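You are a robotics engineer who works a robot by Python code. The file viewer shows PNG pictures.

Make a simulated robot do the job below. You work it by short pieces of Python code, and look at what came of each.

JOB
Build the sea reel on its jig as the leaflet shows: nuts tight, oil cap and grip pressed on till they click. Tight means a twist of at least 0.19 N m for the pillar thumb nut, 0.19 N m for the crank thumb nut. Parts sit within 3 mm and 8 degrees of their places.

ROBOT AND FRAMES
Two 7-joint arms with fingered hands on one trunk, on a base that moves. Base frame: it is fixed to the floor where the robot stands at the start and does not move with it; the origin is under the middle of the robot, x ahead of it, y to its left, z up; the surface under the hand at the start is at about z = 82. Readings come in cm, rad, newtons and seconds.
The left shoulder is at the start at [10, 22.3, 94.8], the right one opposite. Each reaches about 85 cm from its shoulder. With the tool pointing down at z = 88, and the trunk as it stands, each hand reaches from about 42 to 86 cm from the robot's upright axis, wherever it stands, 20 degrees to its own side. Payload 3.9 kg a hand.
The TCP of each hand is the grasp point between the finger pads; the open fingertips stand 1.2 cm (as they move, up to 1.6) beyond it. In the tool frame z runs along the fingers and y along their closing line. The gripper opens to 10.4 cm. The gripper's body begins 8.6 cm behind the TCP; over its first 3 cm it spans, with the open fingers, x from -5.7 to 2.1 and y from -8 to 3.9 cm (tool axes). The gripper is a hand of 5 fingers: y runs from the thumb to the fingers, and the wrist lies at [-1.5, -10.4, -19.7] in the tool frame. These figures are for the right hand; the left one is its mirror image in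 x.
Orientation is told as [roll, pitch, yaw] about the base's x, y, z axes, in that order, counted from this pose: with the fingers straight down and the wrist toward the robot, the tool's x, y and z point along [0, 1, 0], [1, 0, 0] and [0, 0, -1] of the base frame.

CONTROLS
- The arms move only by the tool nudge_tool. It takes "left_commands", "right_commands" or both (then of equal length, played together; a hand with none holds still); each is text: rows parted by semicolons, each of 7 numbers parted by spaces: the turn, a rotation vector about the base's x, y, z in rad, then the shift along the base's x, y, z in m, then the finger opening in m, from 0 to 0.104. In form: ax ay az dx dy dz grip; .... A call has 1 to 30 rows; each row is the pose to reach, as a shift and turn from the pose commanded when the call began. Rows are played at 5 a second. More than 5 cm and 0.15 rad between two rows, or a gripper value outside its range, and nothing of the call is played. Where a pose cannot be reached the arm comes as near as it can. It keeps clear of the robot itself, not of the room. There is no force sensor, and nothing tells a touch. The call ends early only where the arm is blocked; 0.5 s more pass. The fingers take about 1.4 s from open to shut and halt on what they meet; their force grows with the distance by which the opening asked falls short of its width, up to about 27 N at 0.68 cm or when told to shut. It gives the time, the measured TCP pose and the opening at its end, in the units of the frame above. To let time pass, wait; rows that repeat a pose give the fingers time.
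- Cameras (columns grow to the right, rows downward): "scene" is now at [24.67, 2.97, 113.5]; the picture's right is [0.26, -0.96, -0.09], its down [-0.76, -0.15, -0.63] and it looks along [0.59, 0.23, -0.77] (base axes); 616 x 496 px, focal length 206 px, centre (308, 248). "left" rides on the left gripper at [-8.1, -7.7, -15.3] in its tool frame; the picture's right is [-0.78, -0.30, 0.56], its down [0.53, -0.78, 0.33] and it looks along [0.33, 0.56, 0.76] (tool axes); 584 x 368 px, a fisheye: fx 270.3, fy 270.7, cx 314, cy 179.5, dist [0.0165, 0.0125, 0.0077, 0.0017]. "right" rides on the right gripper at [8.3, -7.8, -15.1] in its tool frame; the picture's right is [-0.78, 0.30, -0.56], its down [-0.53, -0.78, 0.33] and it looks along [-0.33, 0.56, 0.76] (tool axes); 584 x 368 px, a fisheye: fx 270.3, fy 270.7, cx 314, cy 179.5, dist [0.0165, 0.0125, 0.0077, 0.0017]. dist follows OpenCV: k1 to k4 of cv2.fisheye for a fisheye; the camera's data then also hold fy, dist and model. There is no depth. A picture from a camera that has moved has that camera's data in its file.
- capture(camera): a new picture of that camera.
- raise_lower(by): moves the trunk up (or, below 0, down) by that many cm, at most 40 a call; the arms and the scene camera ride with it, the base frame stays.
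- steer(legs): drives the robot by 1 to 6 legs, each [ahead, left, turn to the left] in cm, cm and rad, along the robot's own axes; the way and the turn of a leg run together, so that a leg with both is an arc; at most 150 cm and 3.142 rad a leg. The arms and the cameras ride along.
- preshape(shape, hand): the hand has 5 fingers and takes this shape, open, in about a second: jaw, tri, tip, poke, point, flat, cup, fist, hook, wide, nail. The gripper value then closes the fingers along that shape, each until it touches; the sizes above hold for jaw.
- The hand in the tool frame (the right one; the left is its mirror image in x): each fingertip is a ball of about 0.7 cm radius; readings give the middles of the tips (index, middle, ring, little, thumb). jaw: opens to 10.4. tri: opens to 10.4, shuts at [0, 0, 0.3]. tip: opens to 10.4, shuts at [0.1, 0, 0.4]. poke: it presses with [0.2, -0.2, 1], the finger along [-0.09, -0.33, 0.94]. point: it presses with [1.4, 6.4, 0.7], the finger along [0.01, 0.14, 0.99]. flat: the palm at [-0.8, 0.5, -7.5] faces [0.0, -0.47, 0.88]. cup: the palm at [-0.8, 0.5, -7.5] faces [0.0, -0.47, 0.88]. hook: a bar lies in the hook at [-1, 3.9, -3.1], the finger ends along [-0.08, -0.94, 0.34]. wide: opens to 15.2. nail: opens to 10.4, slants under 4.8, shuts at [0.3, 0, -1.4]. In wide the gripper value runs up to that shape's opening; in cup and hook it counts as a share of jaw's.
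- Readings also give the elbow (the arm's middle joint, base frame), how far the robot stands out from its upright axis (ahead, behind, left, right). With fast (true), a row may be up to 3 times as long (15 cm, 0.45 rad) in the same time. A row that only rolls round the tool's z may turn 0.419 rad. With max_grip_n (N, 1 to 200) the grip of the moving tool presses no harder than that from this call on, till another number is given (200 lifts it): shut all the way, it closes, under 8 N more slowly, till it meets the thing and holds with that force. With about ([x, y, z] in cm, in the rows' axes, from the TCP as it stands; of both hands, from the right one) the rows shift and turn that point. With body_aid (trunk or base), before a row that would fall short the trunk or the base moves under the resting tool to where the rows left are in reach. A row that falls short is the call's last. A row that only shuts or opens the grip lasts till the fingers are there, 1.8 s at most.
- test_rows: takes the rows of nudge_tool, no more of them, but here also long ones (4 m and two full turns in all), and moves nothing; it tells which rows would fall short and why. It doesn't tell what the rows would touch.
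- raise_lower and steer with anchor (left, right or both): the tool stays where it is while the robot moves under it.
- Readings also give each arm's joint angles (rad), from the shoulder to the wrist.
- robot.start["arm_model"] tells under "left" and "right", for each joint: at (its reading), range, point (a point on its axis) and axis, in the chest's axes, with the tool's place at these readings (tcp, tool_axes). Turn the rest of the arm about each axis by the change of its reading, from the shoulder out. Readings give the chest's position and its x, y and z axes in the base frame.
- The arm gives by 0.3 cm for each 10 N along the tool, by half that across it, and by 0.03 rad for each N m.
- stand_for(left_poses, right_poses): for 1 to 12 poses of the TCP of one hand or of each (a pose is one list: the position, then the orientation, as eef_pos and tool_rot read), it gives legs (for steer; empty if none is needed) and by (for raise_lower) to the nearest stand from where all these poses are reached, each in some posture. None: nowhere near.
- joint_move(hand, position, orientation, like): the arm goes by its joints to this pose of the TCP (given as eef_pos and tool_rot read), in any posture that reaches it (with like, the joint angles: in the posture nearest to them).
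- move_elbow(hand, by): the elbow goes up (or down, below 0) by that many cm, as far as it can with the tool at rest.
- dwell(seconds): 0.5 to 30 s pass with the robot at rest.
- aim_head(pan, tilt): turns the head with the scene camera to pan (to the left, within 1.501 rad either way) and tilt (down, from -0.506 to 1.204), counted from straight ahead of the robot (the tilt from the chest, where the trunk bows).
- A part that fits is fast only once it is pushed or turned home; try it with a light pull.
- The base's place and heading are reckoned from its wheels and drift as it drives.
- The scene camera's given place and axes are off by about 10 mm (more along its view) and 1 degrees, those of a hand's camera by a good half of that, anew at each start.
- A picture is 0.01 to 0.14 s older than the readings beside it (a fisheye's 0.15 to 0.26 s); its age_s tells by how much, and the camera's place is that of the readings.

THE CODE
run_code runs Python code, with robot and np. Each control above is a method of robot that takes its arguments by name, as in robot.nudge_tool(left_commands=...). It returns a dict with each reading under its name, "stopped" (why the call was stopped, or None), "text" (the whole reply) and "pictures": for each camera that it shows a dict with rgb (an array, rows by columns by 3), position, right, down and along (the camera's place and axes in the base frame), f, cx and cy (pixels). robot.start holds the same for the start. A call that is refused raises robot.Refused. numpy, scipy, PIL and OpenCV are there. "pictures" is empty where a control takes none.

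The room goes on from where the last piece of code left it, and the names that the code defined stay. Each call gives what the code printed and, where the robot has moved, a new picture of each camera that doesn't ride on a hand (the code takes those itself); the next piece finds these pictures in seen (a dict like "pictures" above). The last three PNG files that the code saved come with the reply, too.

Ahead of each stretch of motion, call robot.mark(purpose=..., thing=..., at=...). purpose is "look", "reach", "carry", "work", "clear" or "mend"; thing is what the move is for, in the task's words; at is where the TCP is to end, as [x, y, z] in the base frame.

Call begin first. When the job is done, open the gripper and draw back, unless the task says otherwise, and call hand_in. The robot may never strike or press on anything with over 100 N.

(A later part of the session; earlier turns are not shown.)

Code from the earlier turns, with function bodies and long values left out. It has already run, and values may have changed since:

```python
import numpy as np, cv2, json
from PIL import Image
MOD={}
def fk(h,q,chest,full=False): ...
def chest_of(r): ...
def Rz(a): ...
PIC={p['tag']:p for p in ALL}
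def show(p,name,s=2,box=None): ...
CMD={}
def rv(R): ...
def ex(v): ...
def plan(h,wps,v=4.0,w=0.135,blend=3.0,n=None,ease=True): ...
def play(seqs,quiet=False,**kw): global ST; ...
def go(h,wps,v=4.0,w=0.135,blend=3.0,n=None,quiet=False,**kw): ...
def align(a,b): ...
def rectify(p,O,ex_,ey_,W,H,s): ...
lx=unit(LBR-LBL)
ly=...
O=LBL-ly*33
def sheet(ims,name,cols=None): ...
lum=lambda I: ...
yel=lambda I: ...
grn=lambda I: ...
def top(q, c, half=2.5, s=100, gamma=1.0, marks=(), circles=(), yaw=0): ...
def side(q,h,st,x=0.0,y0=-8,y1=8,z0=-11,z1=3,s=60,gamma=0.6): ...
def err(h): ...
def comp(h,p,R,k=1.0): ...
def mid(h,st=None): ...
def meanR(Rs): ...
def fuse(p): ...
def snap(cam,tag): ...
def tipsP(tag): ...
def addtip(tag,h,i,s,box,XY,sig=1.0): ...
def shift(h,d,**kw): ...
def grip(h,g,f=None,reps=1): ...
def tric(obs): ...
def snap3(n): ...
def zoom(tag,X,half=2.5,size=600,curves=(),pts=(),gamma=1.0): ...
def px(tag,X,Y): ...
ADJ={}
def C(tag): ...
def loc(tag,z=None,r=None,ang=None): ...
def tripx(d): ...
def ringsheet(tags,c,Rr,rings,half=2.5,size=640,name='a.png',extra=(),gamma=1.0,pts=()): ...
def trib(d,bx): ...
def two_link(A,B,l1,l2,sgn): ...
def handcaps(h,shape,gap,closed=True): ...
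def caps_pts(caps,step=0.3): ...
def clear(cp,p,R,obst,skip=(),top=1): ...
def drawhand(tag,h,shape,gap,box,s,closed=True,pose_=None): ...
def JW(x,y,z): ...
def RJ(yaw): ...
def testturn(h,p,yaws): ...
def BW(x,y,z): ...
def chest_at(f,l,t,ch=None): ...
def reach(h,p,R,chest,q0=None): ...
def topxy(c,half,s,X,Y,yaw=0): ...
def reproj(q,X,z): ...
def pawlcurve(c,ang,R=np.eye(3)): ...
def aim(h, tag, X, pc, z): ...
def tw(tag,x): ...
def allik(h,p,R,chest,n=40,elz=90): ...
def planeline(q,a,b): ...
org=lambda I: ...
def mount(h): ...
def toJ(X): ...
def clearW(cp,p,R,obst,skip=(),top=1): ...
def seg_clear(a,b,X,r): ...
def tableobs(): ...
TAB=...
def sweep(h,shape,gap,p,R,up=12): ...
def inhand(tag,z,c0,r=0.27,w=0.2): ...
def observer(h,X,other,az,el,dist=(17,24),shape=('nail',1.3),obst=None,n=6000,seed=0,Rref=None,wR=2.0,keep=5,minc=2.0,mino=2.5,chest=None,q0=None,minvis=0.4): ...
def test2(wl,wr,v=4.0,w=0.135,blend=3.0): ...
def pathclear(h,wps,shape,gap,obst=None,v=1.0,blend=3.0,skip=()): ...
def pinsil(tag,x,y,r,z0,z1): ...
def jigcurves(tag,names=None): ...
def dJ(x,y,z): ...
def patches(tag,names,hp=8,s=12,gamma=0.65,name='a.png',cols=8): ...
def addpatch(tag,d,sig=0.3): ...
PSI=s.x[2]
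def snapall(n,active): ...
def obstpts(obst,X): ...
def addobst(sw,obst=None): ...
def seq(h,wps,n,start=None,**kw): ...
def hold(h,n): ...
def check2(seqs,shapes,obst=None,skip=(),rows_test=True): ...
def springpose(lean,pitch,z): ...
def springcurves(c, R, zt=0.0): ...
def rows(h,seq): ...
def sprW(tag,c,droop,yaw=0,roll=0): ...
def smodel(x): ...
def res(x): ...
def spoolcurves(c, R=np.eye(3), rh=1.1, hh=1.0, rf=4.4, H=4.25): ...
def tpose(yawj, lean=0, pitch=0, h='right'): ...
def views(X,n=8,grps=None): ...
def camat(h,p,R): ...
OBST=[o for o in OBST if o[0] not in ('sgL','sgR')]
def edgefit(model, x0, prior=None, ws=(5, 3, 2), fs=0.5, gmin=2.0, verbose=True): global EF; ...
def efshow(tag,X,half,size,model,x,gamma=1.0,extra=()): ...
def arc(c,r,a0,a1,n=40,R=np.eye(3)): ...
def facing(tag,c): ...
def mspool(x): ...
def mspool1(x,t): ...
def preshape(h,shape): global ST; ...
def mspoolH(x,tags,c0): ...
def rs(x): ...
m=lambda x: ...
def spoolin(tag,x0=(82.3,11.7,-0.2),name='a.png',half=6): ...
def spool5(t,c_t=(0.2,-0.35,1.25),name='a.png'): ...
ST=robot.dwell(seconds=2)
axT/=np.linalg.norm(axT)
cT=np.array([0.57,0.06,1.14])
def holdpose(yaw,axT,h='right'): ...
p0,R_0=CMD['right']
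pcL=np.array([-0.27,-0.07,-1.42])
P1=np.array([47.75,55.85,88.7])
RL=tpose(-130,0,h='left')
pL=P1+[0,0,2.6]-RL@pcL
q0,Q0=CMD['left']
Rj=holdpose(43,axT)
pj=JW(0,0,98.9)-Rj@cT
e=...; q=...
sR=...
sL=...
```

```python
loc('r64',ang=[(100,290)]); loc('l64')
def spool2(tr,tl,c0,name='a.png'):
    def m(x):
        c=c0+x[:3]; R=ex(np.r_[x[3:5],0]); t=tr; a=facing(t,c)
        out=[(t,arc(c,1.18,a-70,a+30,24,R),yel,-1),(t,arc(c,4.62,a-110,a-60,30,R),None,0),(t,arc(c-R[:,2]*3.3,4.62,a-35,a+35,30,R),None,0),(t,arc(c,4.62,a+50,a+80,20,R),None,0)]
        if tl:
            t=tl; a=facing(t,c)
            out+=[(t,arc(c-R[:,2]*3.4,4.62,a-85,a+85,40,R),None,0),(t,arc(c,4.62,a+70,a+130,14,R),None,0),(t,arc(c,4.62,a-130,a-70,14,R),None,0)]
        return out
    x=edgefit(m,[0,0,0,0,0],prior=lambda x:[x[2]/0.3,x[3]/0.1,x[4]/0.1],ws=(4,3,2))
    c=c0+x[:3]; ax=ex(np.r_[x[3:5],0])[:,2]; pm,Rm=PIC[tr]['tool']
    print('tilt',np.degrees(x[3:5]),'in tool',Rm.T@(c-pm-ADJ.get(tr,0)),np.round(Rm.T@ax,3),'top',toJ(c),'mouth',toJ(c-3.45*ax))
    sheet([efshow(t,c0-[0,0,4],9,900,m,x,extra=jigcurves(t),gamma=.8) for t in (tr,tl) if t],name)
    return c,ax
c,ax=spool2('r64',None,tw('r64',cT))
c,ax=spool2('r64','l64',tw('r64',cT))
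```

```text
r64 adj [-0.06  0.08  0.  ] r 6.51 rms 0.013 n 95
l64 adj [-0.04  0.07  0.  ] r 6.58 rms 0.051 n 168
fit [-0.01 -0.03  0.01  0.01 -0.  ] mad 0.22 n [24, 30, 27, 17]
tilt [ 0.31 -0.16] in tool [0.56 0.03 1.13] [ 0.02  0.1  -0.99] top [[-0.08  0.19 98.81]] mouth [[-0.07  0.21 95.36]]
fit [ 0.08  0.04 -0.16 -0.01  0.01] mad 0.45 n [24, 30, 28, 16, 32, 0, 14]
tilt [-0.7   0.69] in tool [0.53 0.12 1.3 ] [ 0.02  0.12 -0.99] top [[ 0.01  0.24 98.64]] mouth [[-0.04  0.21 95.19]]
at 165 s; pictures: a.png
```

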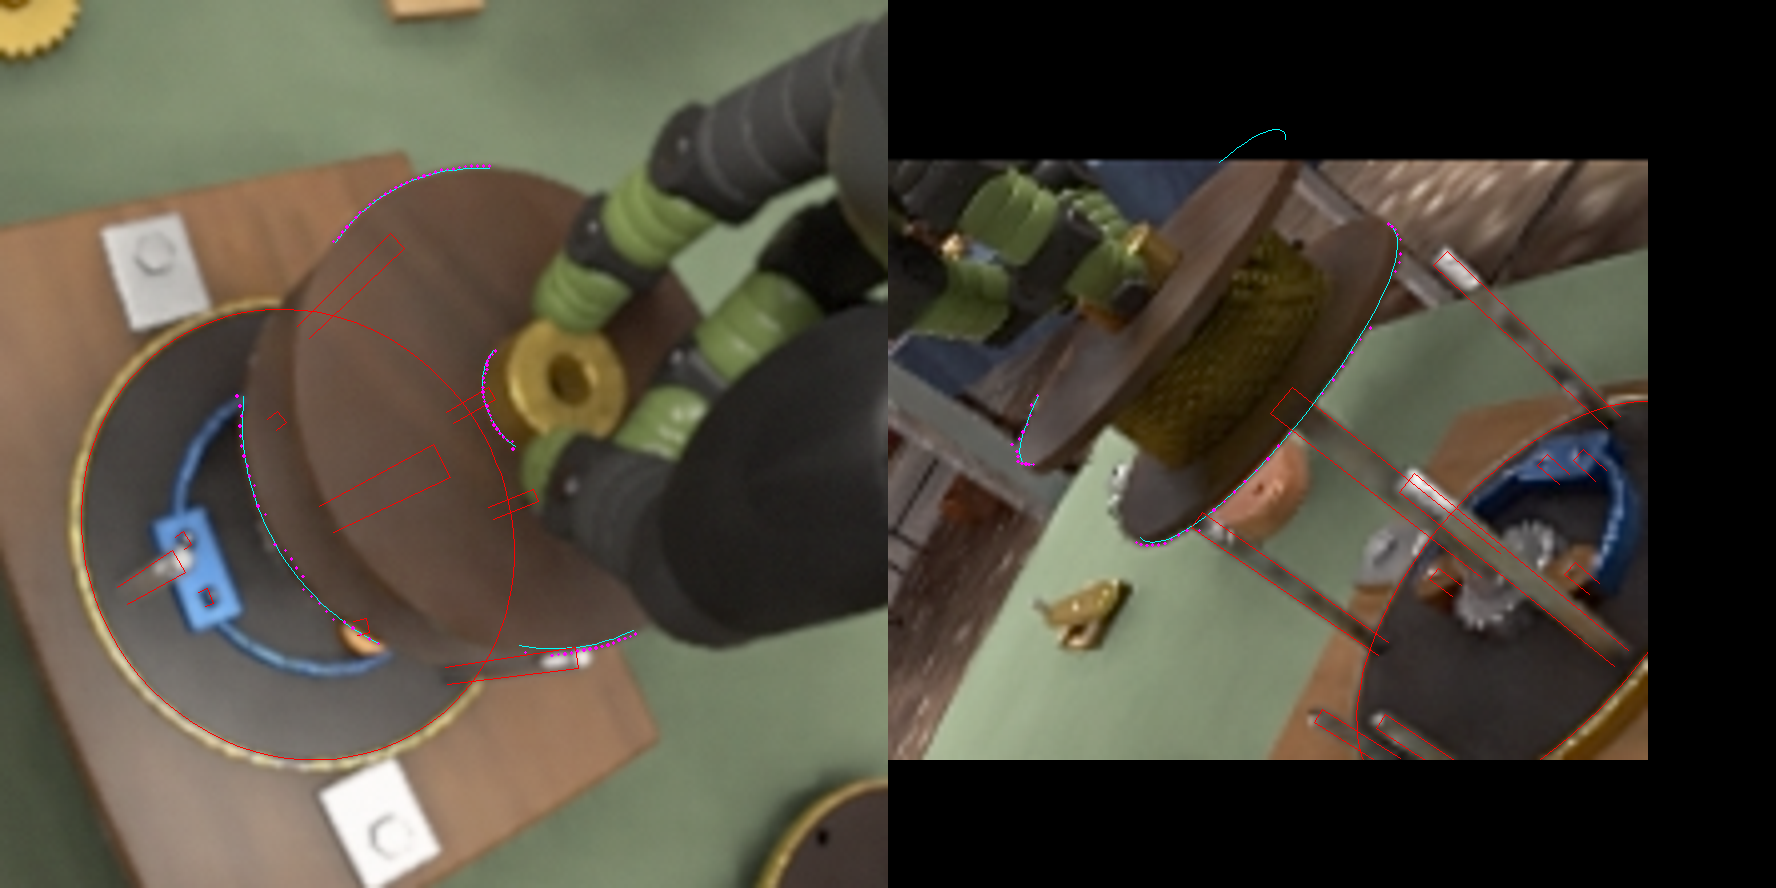

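```python
p0=CMD['right'][0]; d=Rz(PSI)@np.array([0.05,-0.21,0])
go('right',[(p0+d+[0,0,-0.35],),(p0+d+[0,0,-1.3],)],v=0.3,blend=0.1)
print(ST['right_fingertips'])
snapall(65,'right'); loc('r65',ang=[(100,290)]); loc('l65')
c,ax=spool2('r65',None,tw('r65',cT))
c,ax=spool2('r65','l65',tw('r65',cT))
```

```text
right t=166.1 pos [37.7  32.76 98.63] err [-0.01 -0.03 -0.09] rerr [-0.24  0.18  0.06] gap 0.56
[[0.9, 1.9, 0.55], [-1.03, -0.57, -0.34], [-2.47, -0.53, -6.47], [-3.73, -0.52, -6.91], [0.02, -1.18, 0.26]]
r65 adj [-0.02  0.09  0.  ] r 6.51 rms 0.013 n 95
l65 adj [-0.02  0.05  0.  ] r 6.58 rms 0.055 n 170
fit [-0.04 -0.01  0.02  0.01  0.02] mad 0.26 n [24, 30, 29, 15]
tilt [0.36 1.31] in tool [0.6  0.03 1.12] [-0.    0.11 -0.99] top [[-0.03 -0.11 97.48]] mouth [[-0.1  -0.08 94.03]]
fit [ 0.07  0.06 -0.17  0.01  0.03] mad 0.32 n [24, 30, 28, 12, 35, 6, 14]
tilt [0.52 1.44] in tool [0.55 0.13 1.32] [-0.01  0.11 -0.99] top [[ 0.09 -0.06 97.29]] mouth [[ 0.01 -0.01 93.84]]
at 166 s; pictures: scene, a.png
```

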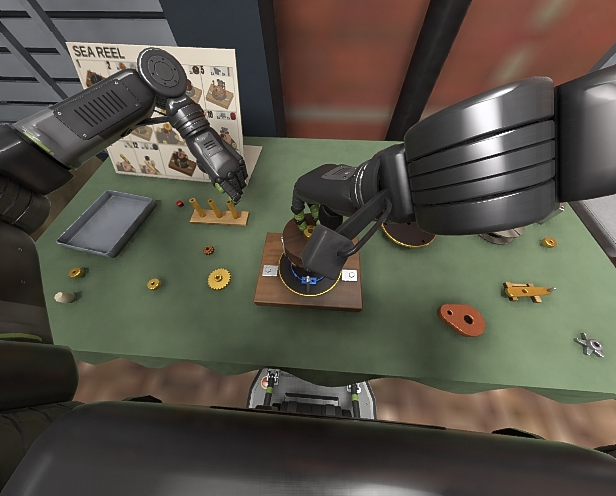

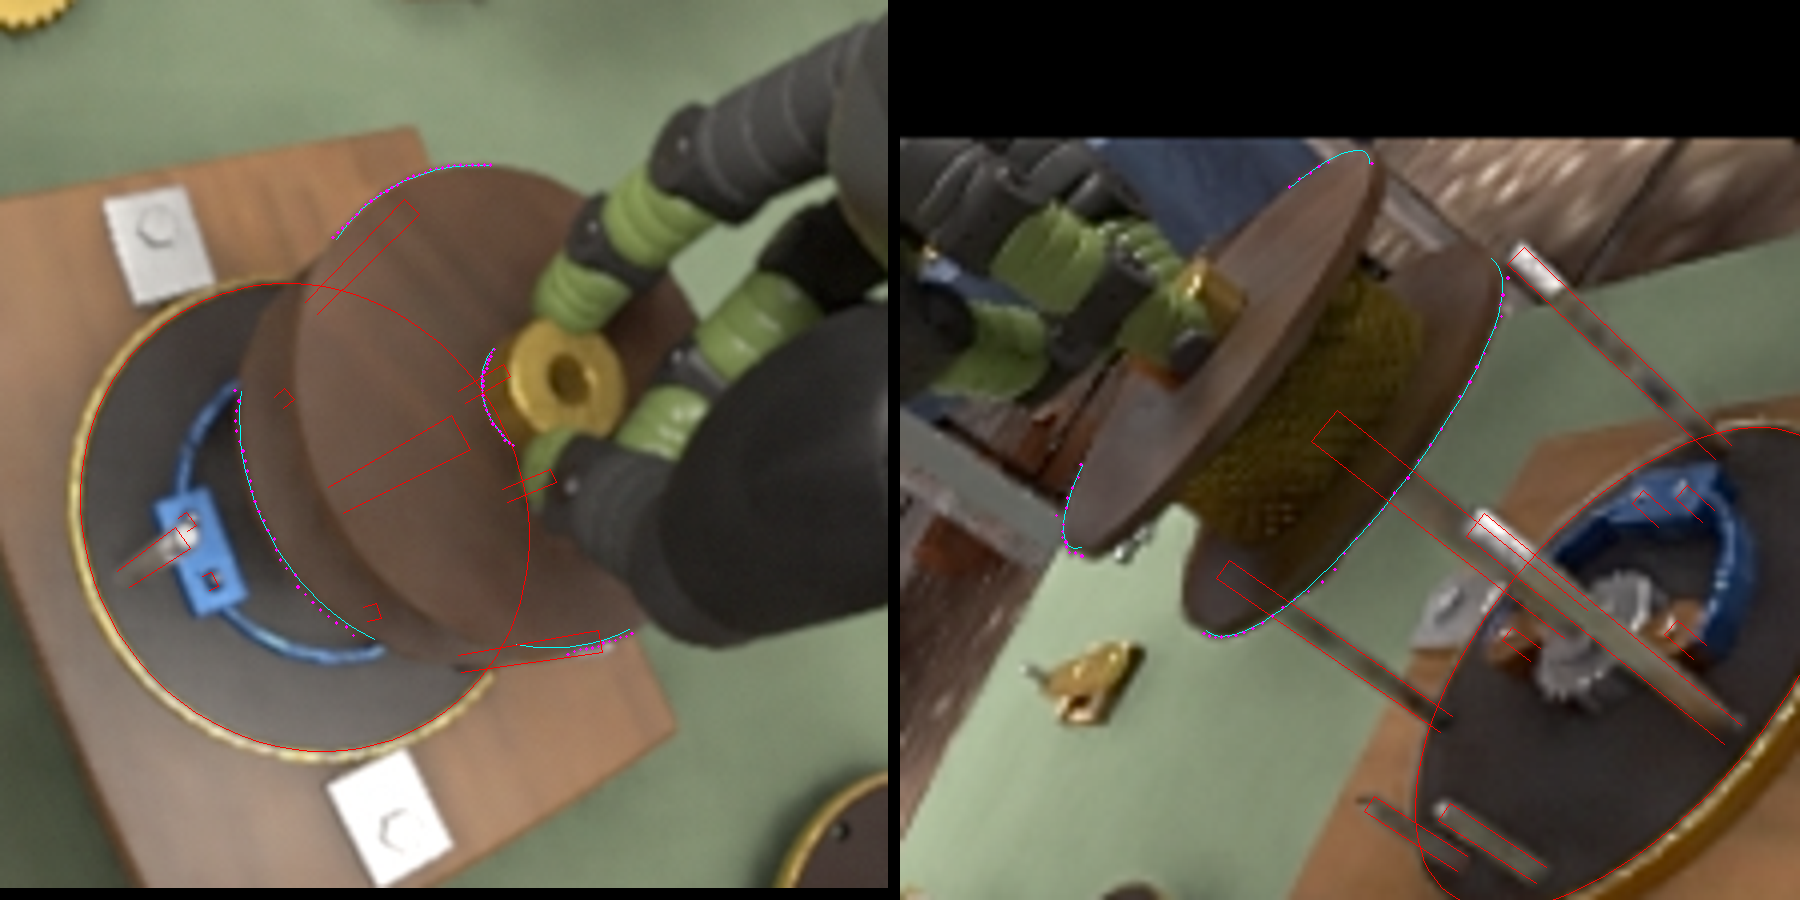

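```python
p0=CMD['right'][0]
go('right',[(p0+[-0.03,0.04,-6.85],)],v=0.8)
print(ST['right_fingertips'])
snapall(66,'right'); loc('r66',ang=[(100,290)]); loc('l66')
c,ax=spool2('r66','l66',tw('r66',cT))
```

```text
right t=168.6 pos [37.66 32.79 91.8 ] err [-0.02 -0.04 -0.07] rerr [-0.24  0.18  0.06] gap 0.58
[[0.97, 1.72, 0.52], [-1.03, -0.57, -0.34], [-2.47, -0.53, -6.47], [-3.73, -0.52, -6.91], [0.15, -1.35, 0.31]]
r66 adj [-0.03  0.1   0.  ] r 6.58 rms 0.007 n 95
l66 adj [-0.01  0.08  0.  ] r 6.59 rms 0.038 n 135
fit [ 0.04  0.14 -0.28  0.01  0.  ] mad 0.48 n [24, 26, 28, 3, 33, 13, 12]
tilt [0.69 0.24] in tool [0.62 0.16 1.43] [ 0.01  0.1  -0.99] top [[ 0.03  0.07 90.42]] mouth [[ 0.03  0.11 86.97]]
at 169 s; pictures: scene, a.png
```

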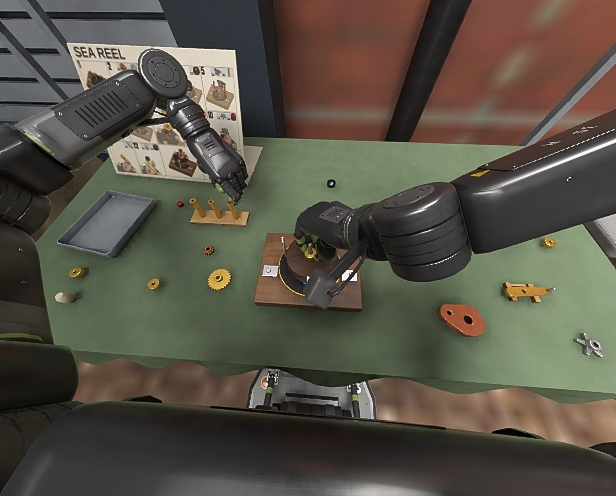

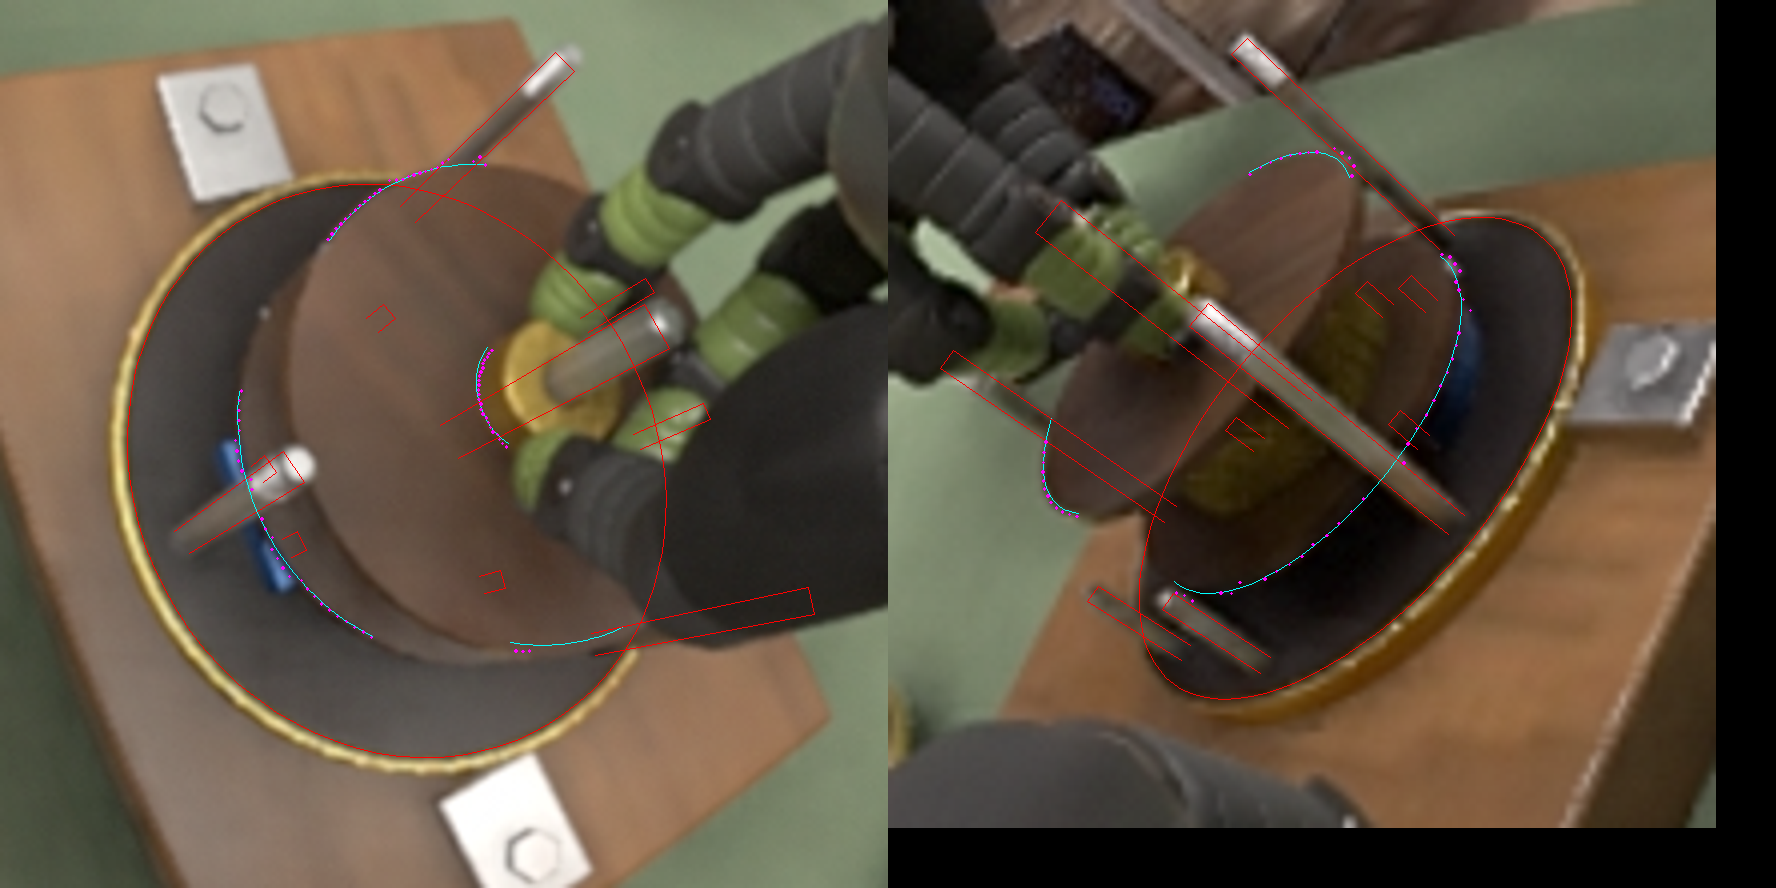

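```python
robot.mark(purpose='clear',thing='wooden spool',at=list(map(float,CMD['right'][0]+[0,0,5])))
grip('right',4.2)
print(ST['right_fingertips'])
snapall(67,'right'); loc('r67',ang=[(100,290)]); loc('l67')
c,ax=spool2('r67','l67',JW(0,0,90.35),name='c.png')
Xf=np.array([64,-23,85.])
v=views(Xf,40); print(v)
sheet([zoom(t,Xf,6,480) for d,t in v[:12]],'a.png',4)
im=Image.fromarray(rectify(PIC['l3'],O+lx*31+ly*0,lx,ly,12,14,70)); im.save('b.png')
```

```text
right t=170.4 pos [37.68 32.77 91.81] err [-0.   -0.06 -0.06] rerr [-0.33  0.25  0.06] gap 4.44
tips [0.86, 2.8, 0.44] [0.02, -3.17, 0.3]
[[0.86, 2.8, 0.44], [-0.92, 2.86, 0.46], [-2.53, -0.73, -5.59], [-3.62, -0.73, -6.17], [0.02, -3.17, 0.3]]
r67 adj [-0.06  0.1   0.  ] r 6.58 rms 0.007 n 95
l67 adj [-0.02  0.08  0.  ] r 6.60 rms 0.042 n 136
fit [-0.04  0.07 -0.02  0.01 -0.01] mad 0.51 n [24, 26, 27, 13, 35, 13, 11]
tilt [ 0.75 -0.73] in tool [0.66 0.13 1.53] [ 0.02  0.08 -1.  ] top [[-0.03  0.07 90.33]] mouth [[ 0.03  0.11 86.89]]
[(49.7, 'r19'), (56.4, 's0'), (58.3, 'r0'), (67.3, 's19'), (69.1, 'r26'), (69.1, 'r27'), (69.5, 'r25'), (69.7, 'r28'), (73.2, 's15'), (73.2, 's17'), (73.3, 's16'), (73.4, 's4'), (73.5, 's6'), (73.6, 'l17'), (73.7, 's2'), (73.8, 'l16'), (74.7, 'l15'), (78.2, 'r1'), (79.1, 'l38'), (79.1, 'l43'), (79.1, 'l44'), (79.1, 'l45'), (79.1, 'l46'), (79.1, 'l47'), (79.2, 'l36'), (79.2, 'l37'), (79.2, 'l48'), (79.2, 'l50'), (79.2, 'l53'), (79.2, 'l54'), (79.2, 'l55'), (79.2, 'l60'), (79.2, 'l61'), (79.3, 'l35'), (79.3, 'l39'), (79.3, 'l40'), (79.3, 'l42'), (80.0, 's44'), (80.0, 's45'), (80.0, 's46')]
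at 170 s; pictures: scene, c.png, a.png, b.png
```

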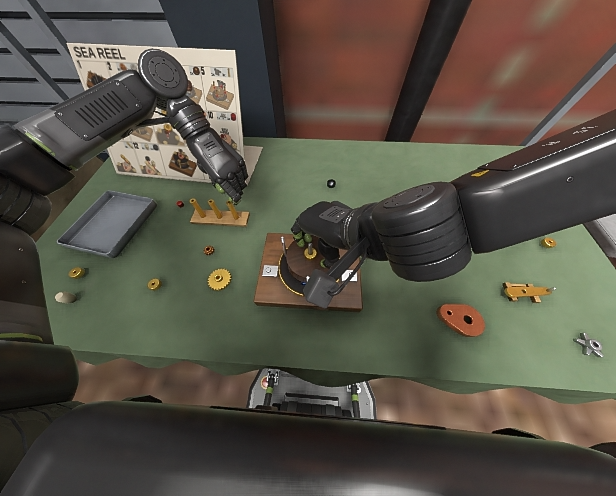

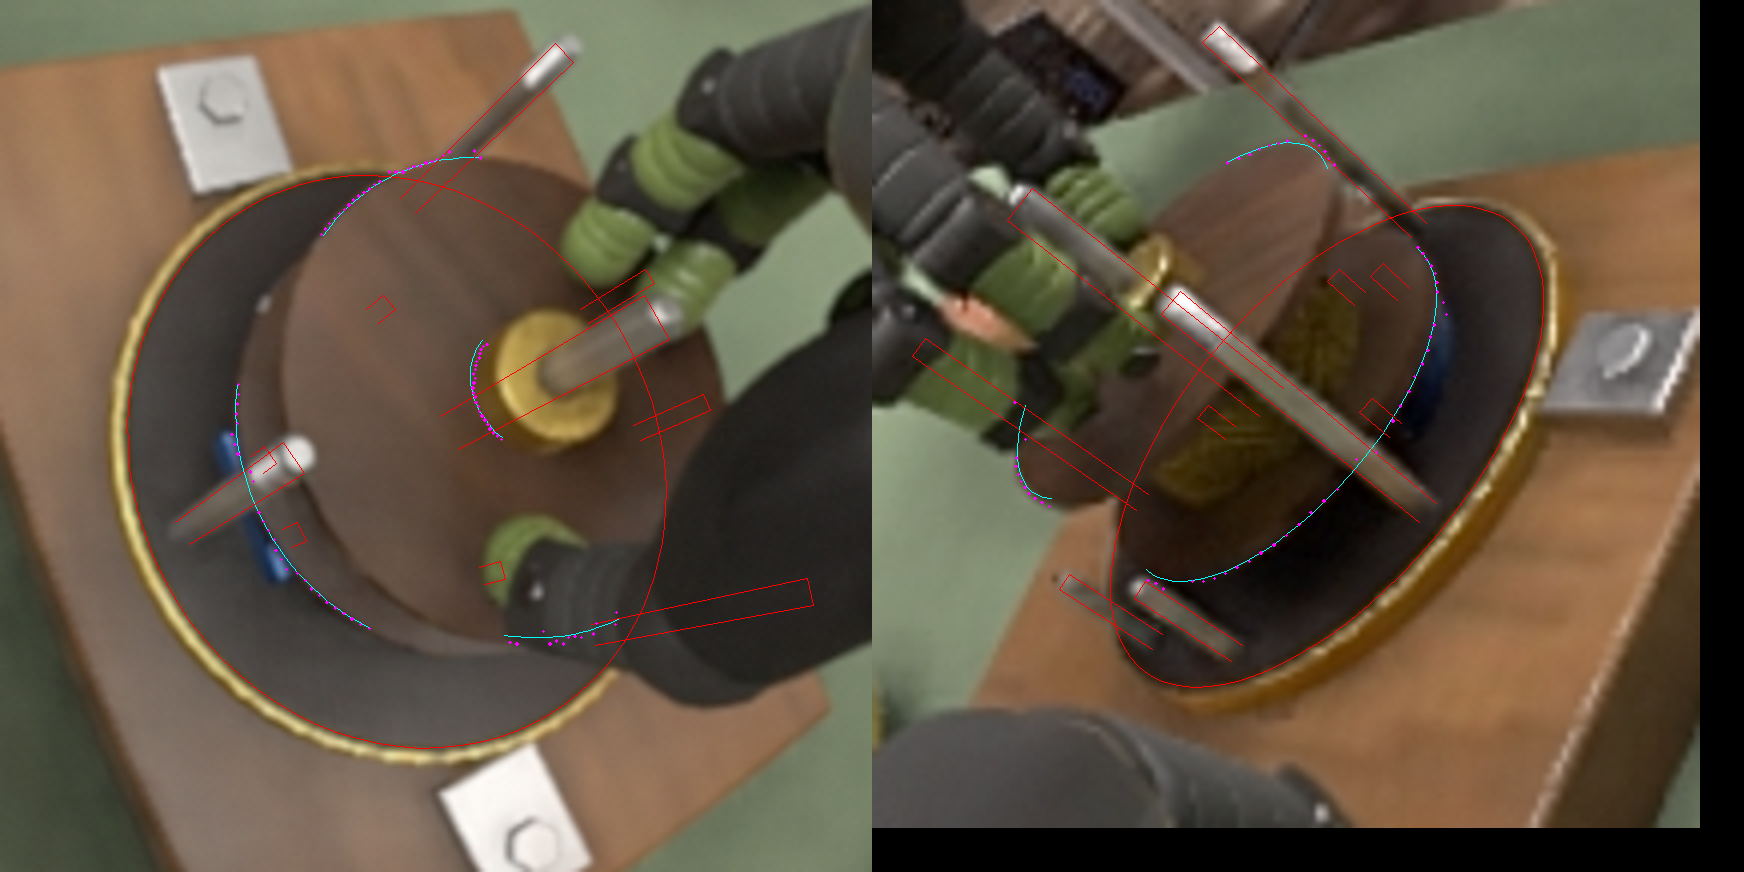

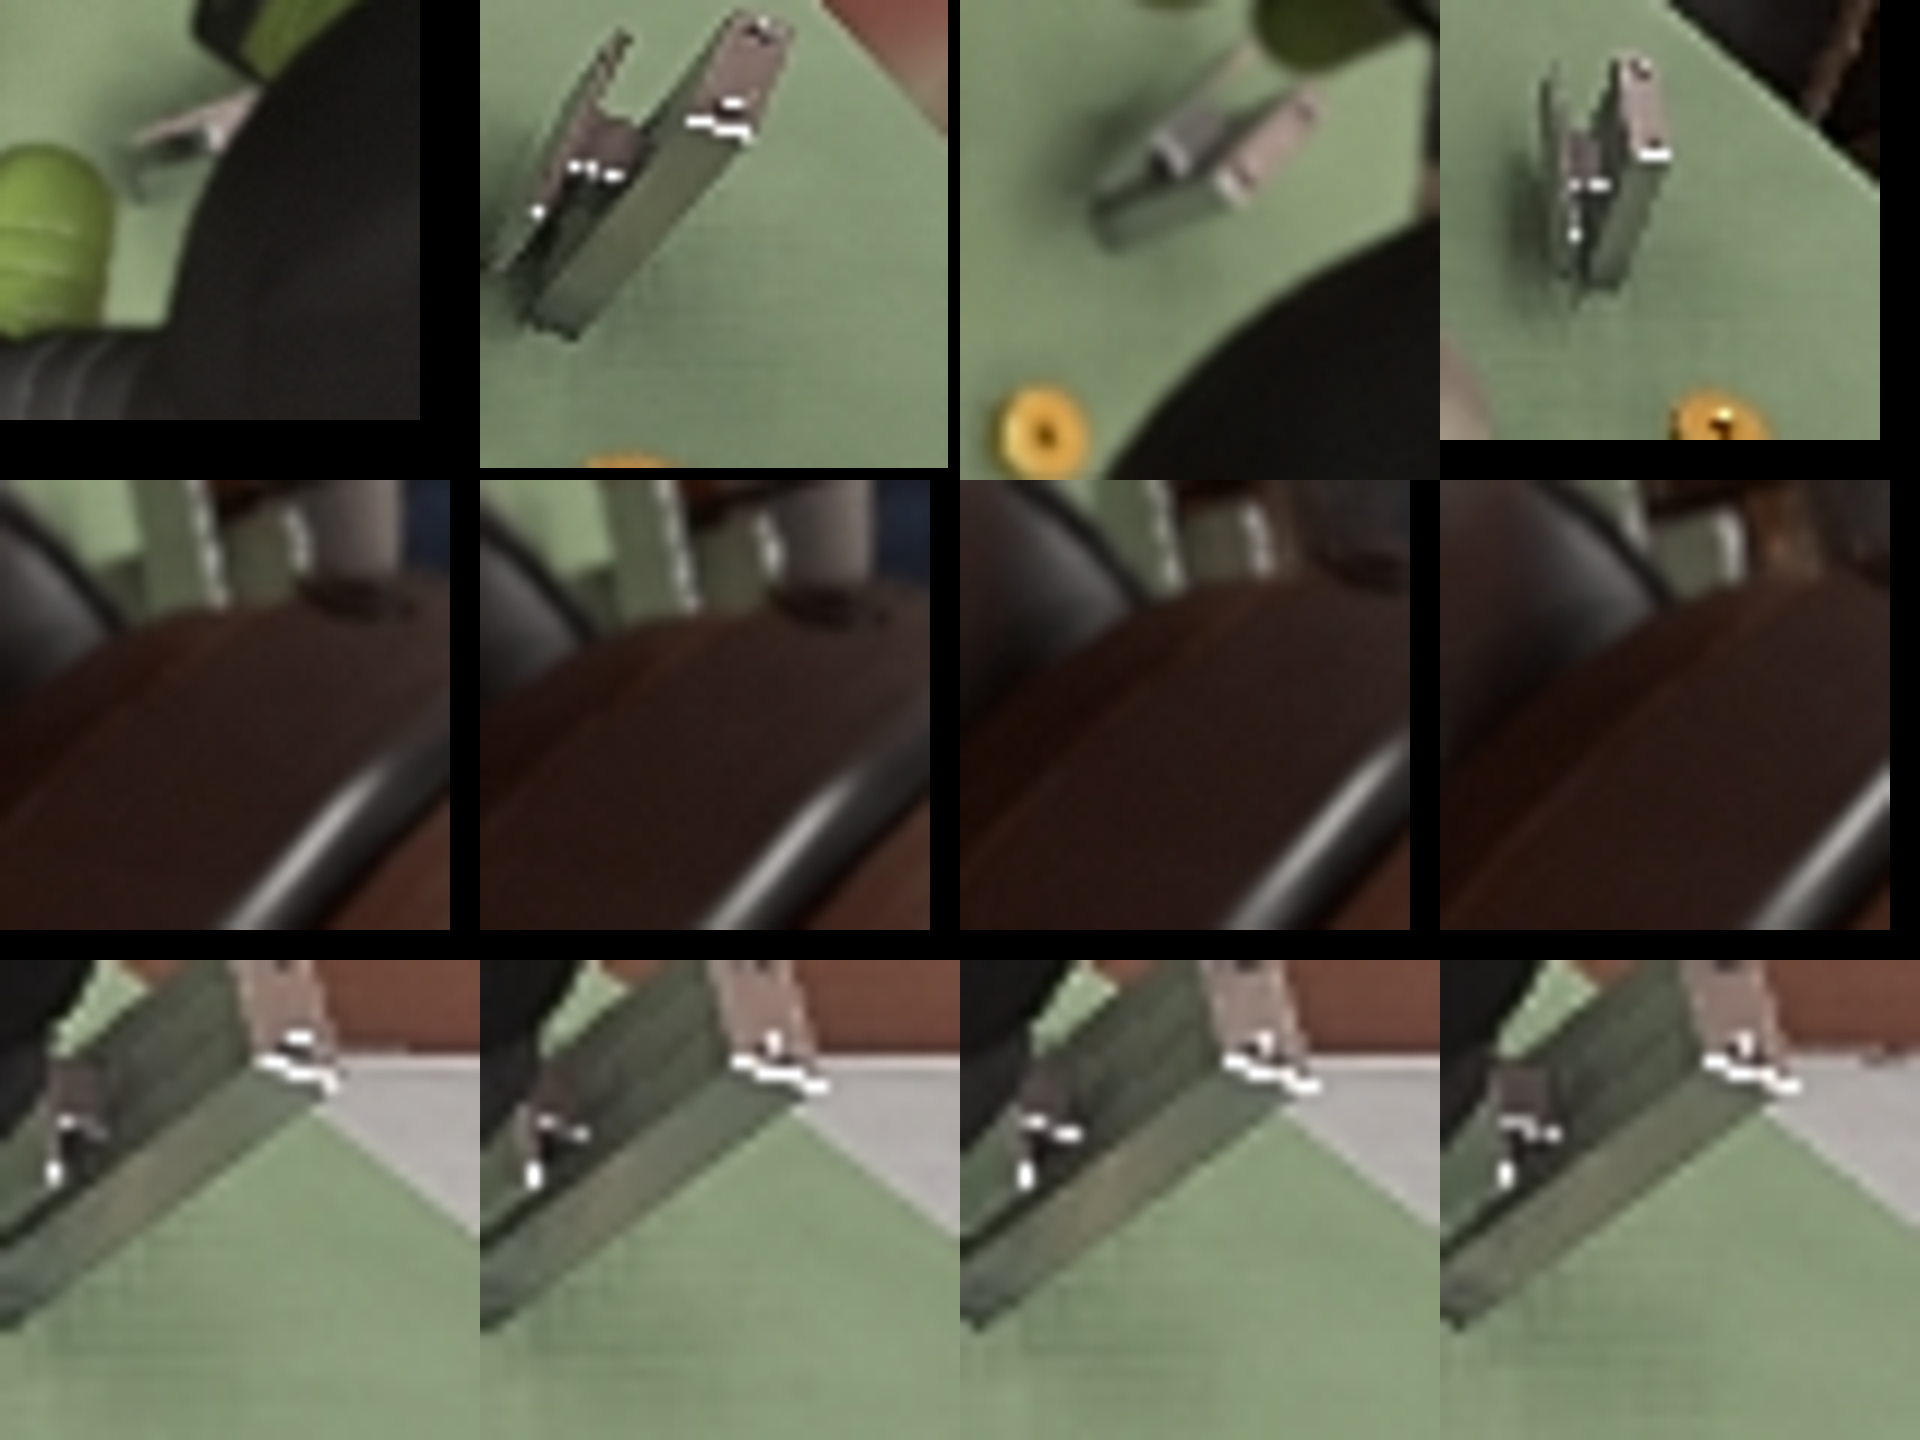

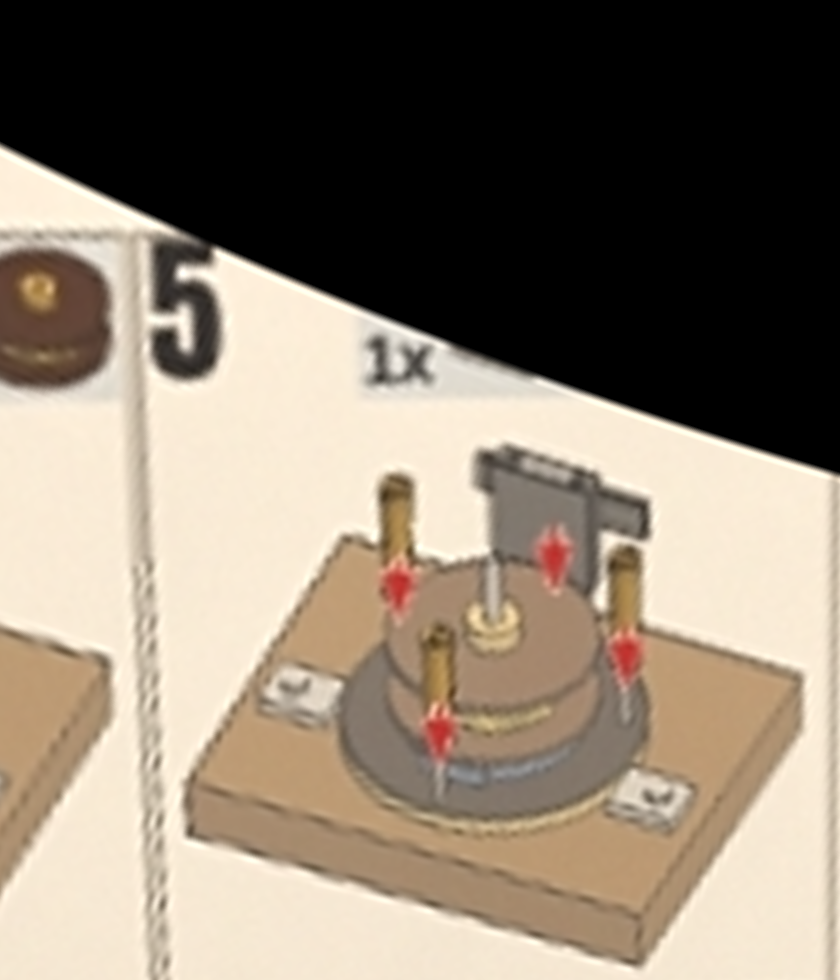

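```python
OBST=[o for o in OBST if o[0] not in('ratch','pawlL','pawlR')]+[('spool',0,0,4.62,86,90.35),('hub',0,0,1.2,90,91.4)]
TAB.pop('spool',None)
Xf=np.array([64.5,-23,86.])
sheet([zoom(t,Xf,7,600) for t in ['s0','r0','s19','s48','l48','s15']],'a.png',3)
print([(t,zoom(t,Xf,7,600).size) for t in ['s0','r0','s19','s48','l48','s15']])
```

```text
[('s0', (600, 600)), ('r0', (560, 560)), ('s19', (600, 600)), ('s48', (588, 588)), ('l48', (572, 572)), ('s15', (598, 598))]
at 170 s; pictures: a.png
```

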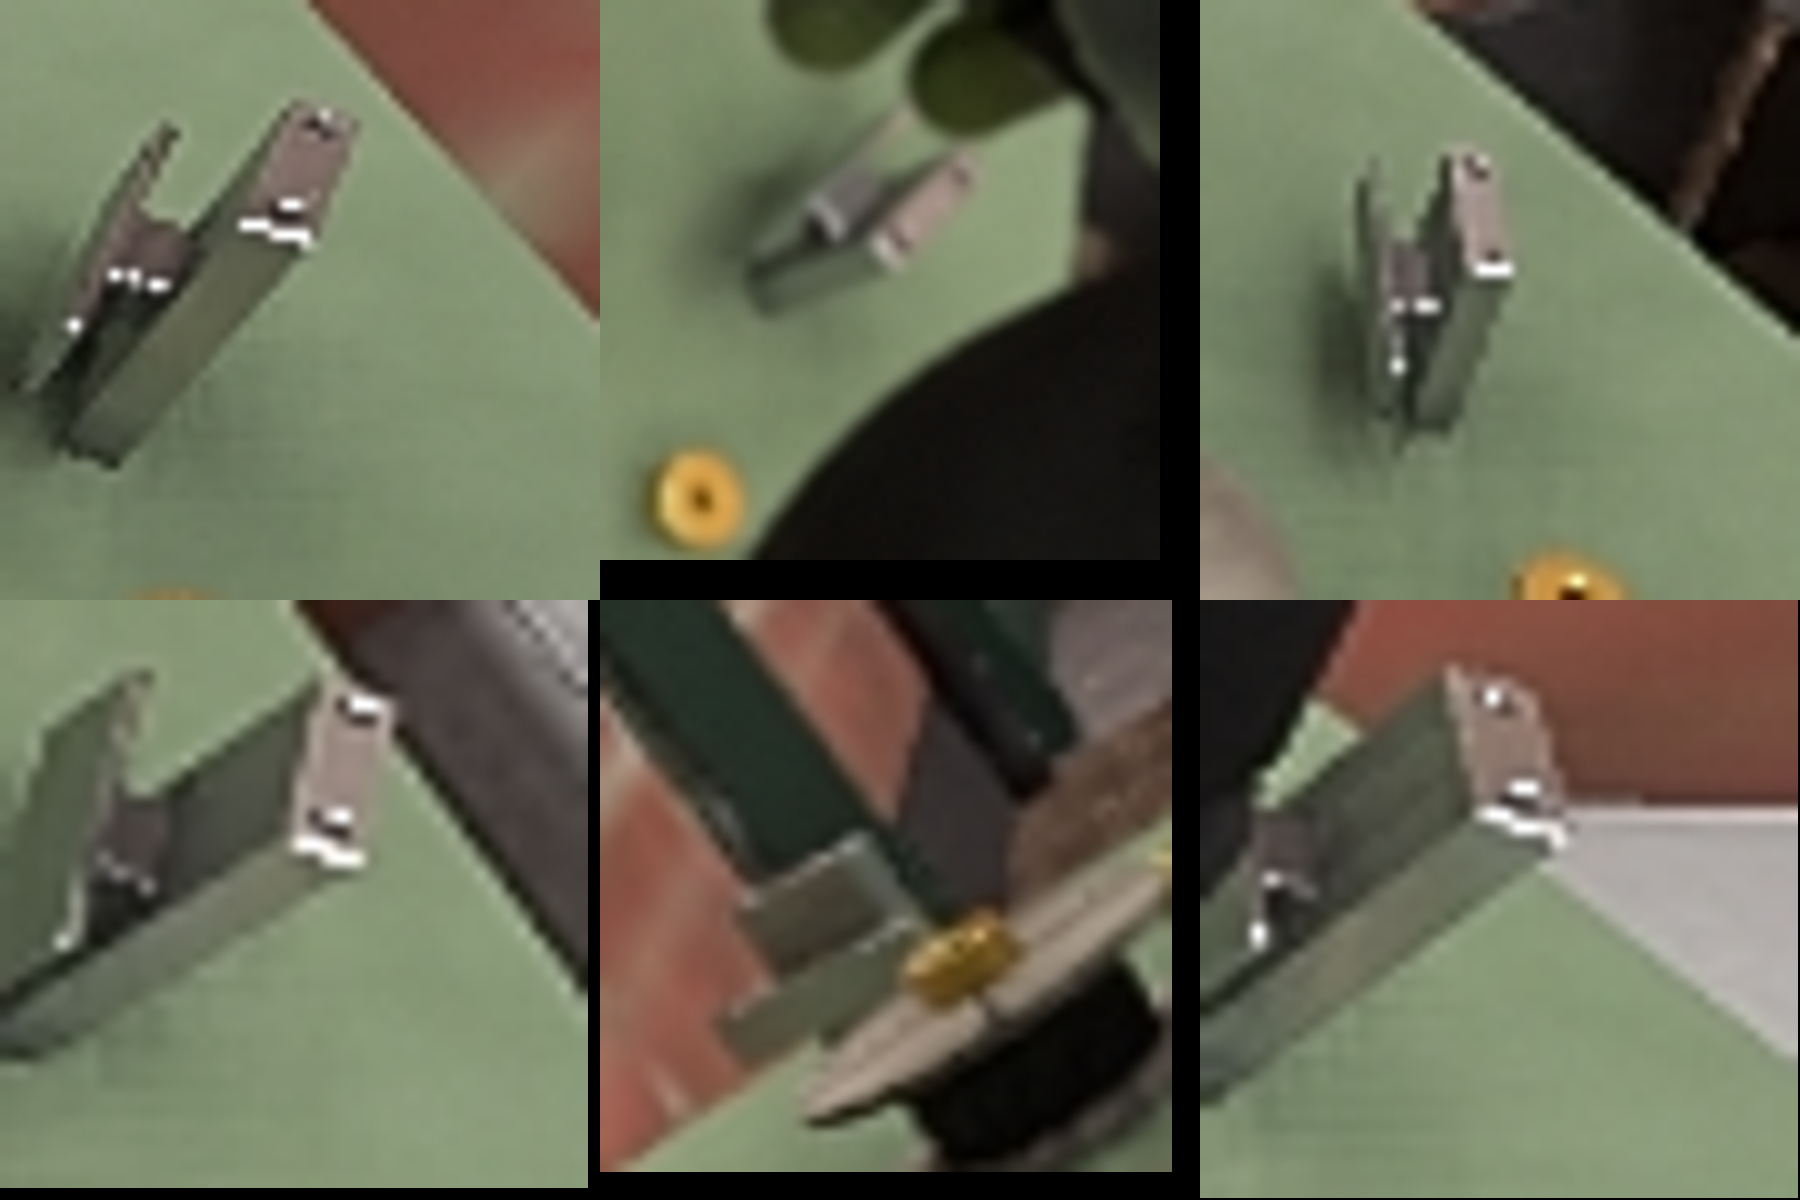

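```python
hA=tripx({'s0':(288,213),'r0':(302,240),'s19':(293,255),'s48':(336,226),'s15':(322,201)})
hB=tripx({'s0':(320,124),'r0':(362,177),'s19':(275,168),'s48':(360,112),'s15':(297,100)})
bA=tripx({'s0':(75,324),'s19':(197,363),'s48':(66,340),'s15':(58,333)})
bB=tripx({'s0':(172,126),'s19':(171,162),'s48':(147,76)})
print(hA,hB,bA,bB)
hA,hB,bA,bB=[np.array(a[0] if isinstance(a,tuple) else a) for a in (hA,hB,bA,bB)]
Ft=(hA+hB)/2; d=hB-hA; print(Ft,np.linalg.norm(d),np.degrees(np.arctan2(d[1],d[0]))); d=bB-bA; print(np.linalg.norm(d),np.degrees(np.arctan2(d[1],d[0])))
ch=chest_of(ST)
for yaw in (-20,0,60,75,90,105,170,190):
    R=tpose(yaw); q,e=reach('right',Ft-[0,0,0.3],R,ch); print(yaw,q,round(e,2),fk('right',q,ch,True)[2][3])
```

```text
(array([ 64.85, -22.06,  87.61]), [array([0.7, 0.2]), array([0.2, 0.2]), array([-0.8,  0.1]), array([-0.1, -0.3]), array([0.9, 0.2])]) (array([ 67.66, -23.24,  87.73]), [array([0.7, 0.3]), array([ 0.2, -0.1]), array([-0.6,  0.3]), array([-0.1, -0.3]), array([ 0.8, -0.1])]) (array([ 63.71, -19.56,  85.45]), [array([0.6, 0.5]), array([-0.5,  0.3]), array([ 0.3, -0.9]), array([0.5, 0.3])]) (array([ 70.39, -22.53,  85.76]), [array([0.5, 0.1]), array([-0.2,  0.4]), array([ 0.1, -0.5])])
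[ 66.26 -22.65  87.67] 3.0453896712513715 -22.75047327371622
7.3232420219577445 -23.966180366818563
-20 [ 2.49  1.32 -2.53  1.44  1.47 -0.8   0.51] 0.01 [ 25.99 -25.49 112.03]
0 [ 2.46  1.31 -2.53  1.31  1.9  -0.75 -0.16] 0.01 [ 26.28 -25.38 111.95]
60 [ 1.86  0.91 -2.31  0.29  2.83 -1.59 -1.74] 0.01 [ 38.38 -16.77 108.5 ]
75 [ 1.93  0.95 -2.33  0.46  2.78 -1.61 -1.92] 2.0 [ 37.35 -17.8  109.78]
90 [ 1.57  0.93 -0.87  0.46 -1.58  1.98  1.19] 3.6 [ 37.82 -17.42 105.14]
105 [ 1.83  0.92 -1.89  0.46 -0.81  1.84  0.89] 4.52 [ 38.25 -16.91 108.55]
170 [ 1.83  0.6  -2.54  0.2  -0.9   1.98 -0.36] 3.69 [ 43.44  -8.53 108.34]
190 [ 1.75  0.51 -2.53  0.06 -1.02  1.98 -0.76] 3.29 [ 44.53  -5.7  106.26]
at 170 s; pictures: none, as the robot has not moved
```

```python
Ft=np.array([66.26,-22.65,87.75]); FY=66.6-np.degrees(PSI)
pcT=np.array([0.0,-0.05,0.38])
for lean in (0,-8,-12,-16,-22):
  for pitch in (0,):
    R=tpose(FY,lean,pitch); p=Ft-[0,0,0.85]-R@pcT; q,e=reach('right',p,R,ch); q2,e2=reach('right',p+[0,0,5],R,ch); print(lean,'pick',q,round(e,2),q2,round(e2,2))
    R=tpose(0,lean,pitch); p=JW(5.58,0,91.45-0.85+0.7)-R@pcT; q,e=reach('right',p,R,ch); q2,e2=reach('right',p+[0,0,6],R,ch)
    print('   jig',q,round(e,2),q2,round(e2,2),[clearW(caps_pts(handcaps('right','tri',g)),p,R,OBST,top=3) for g in (1.2,2.4)])
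```

```text
0 pick [ 1.93  0.95 -2.36  0.42  2.83 -1.5  -1.68] 0.0 [ 2.02  0.93 -2.39  0.37  2.81 -1.59 -1.64] 0.0
   jig [ 2.31  0.17 -1.91  2.15  1.33 -1.32  2.02] 0.0 [ 2.45  0.21 -1.85  2.1   1.52 -1.3   1.89] 0.0 [[(0.21, 'spool', 'ttip'), (1.7, 'spindle', 'tprox'), (1.8, 'hub', 'ttip')], [(0.21, 'spool', 'ttip'), (1.24, 'spindle', 'tprox'), (1.33, 'hub', 'ttip')]]
-8 pick [ 2.16  1.09 -2.5   0.79  2.76 -1.22 -1.69] 0.0 [ 2.26  1.09 -2.47  0.77  2.68 -1.31 -1.62] 0.0
   jig [ 2.34  0.07 -1.92  2.07  1.43 -1.37  1.94] 0.0 [ 2.49  0.11 -1.88  2.02  1.6  -1.36  1.8 ] 0.01 [[(0.21, 'spool', 'ttip'), (1.74, 'spindle', 'tprox'), (1.8, 'hub', 'ttip')], [(0.21, 'spool', 'ttip'), (1.26, 'spindle', 'tprox'), (1.32, 'hub', 'ttip')]]
-12 pick [ 2.23  1.16 -2.5   0.91  2.68 -1.12 -1.69] 0.0 [ 2.35  1.14 -2.51  0.89  2.63 -1.21 -1.61] 0.0
   jig [ 2.36  0.02 -1.94  2.03  1.47 -1.4   1.9 ] 0.0 [ 2.51  0.06 -1.89  1.99  1.63 -1.39  1.76] 0.0 [[(0.21, 'spool', 'ttip'), (1.78, 'spindle', 'tprox'), (1.8, 'hub', 'ttip')], [(0.21, 'spool', 'ttip'), (1.28, 'spindle', 'tprox'), (1.32, 'hub', 'ttip')]]
-16 pick [ 2.3   1.21 -2.51  1.02  2.61 -1.03 -1.68] 0.01 [ 2.43  1.2  -2.53  1.    2.56 -1.12 -1.61] 0.0
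   jig [ 2.38 -0.04 -1.95  1.99  1.51 -1.42  1.86] 0.0 [ 2.53  0.   -1.91  1.95  1.67 -1.42  1.72] 0.0 [[(0.21, 'spool', 'ttip'), (1.79, 'hub', 'ttip'), (1.83, 'spindle', 'tprox')], [(0.21, 'spool', 'ttip'), (1.31, 'spindle', 'tprox'), (1.32, 'hub', 'ttip')]]
-22 pick [ 2.38  1.3  -2.52  1.15  2.5  -0.91 -1.67] 0.0 [ 2.51  1.29 -2.53  1.14  2.43 -1.01 -1.58] 0.0
   jig [ 2.4  -0.11 -1.97  1.93  1.57 -1.46  1.8 ] 0.0 [ 2.55 -0.07 -1.93  1.89  1.71 -1.46  1.66] 0.0 [[(0.2, 'spool', 'ttip'), (1.79, 'hub', 'ttip'), (1.87, 'spindle', 'tprox')], [(0.2, 'spool', 'ttip'), (1.31, 'hub', 'ttip'), (1.37, 'spindle', 'tprox')]]
at 170 s; pictures: none, as the robot has not moved
```

```python
Rg=tpose(FY,-8); pg=Ft-[0,0,0.85]-Rg@pcT
p0,R_0=CMD['right']
s1=plan('right',[(p0+[0,0,4.6],R_0,4.2)],v=1.6,ease=False)
s2=seq('right',[(p0+[2,-3,7],None,4.0),(pg+[-4,6,9],Rg,3.2),(pg+[0,0,3.2],Rg,3.2)],None,start=s1[-1],v=4.6,blend=3.5)
sR=s1+s2
check2({'right':sR},{'left':('nail',2.5),'right':('tri',4.2)})
robot.mark(purpose='reach',thing='foot',at=list(map(float,pg)))
play({'right':sR})
snapall(68,'right')
print(ST['right_joint angles'],ST['right_fingertips'])
zoom('r68',Ft-[0,0,2],6,1000).save('a.png')
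loc('l68'); zoom('l68',JW(0,0,89),9,900,curves=jigcurves('l68')+[(arc(JW(0,0,z),4.62,0,360),'cyan') for z in (86.9,90.35)]).save('b.png')
```

```text
19 rows {'left': (99,), 'right': (0.6, 'spool', 'ttip', 0), 'both': (15.1, 0)}
every row is in reach
right t=174.7 pos [ 66.25 -22.83  90.3 ] err [ 0.02 -0.25 -0.18] rerr [0.04 0.09 0.03] gap 3.31
[2.004, 1.169, -1.988, 0.782, 2.388, -1.346, -1.541] [[0.91, 2.3, 0.41], [-0.84, 2.32, 0.46], [-2.53, -0.73, -5.59], [-3.67, -0.77, -6.29], [0.0, -2.38, 0.26]]
l68 adj [0.04 0.1  0.  ] r 6.61 rms 0.036 n 136
at 175 s; pictures: scene, a.png, b.png
```

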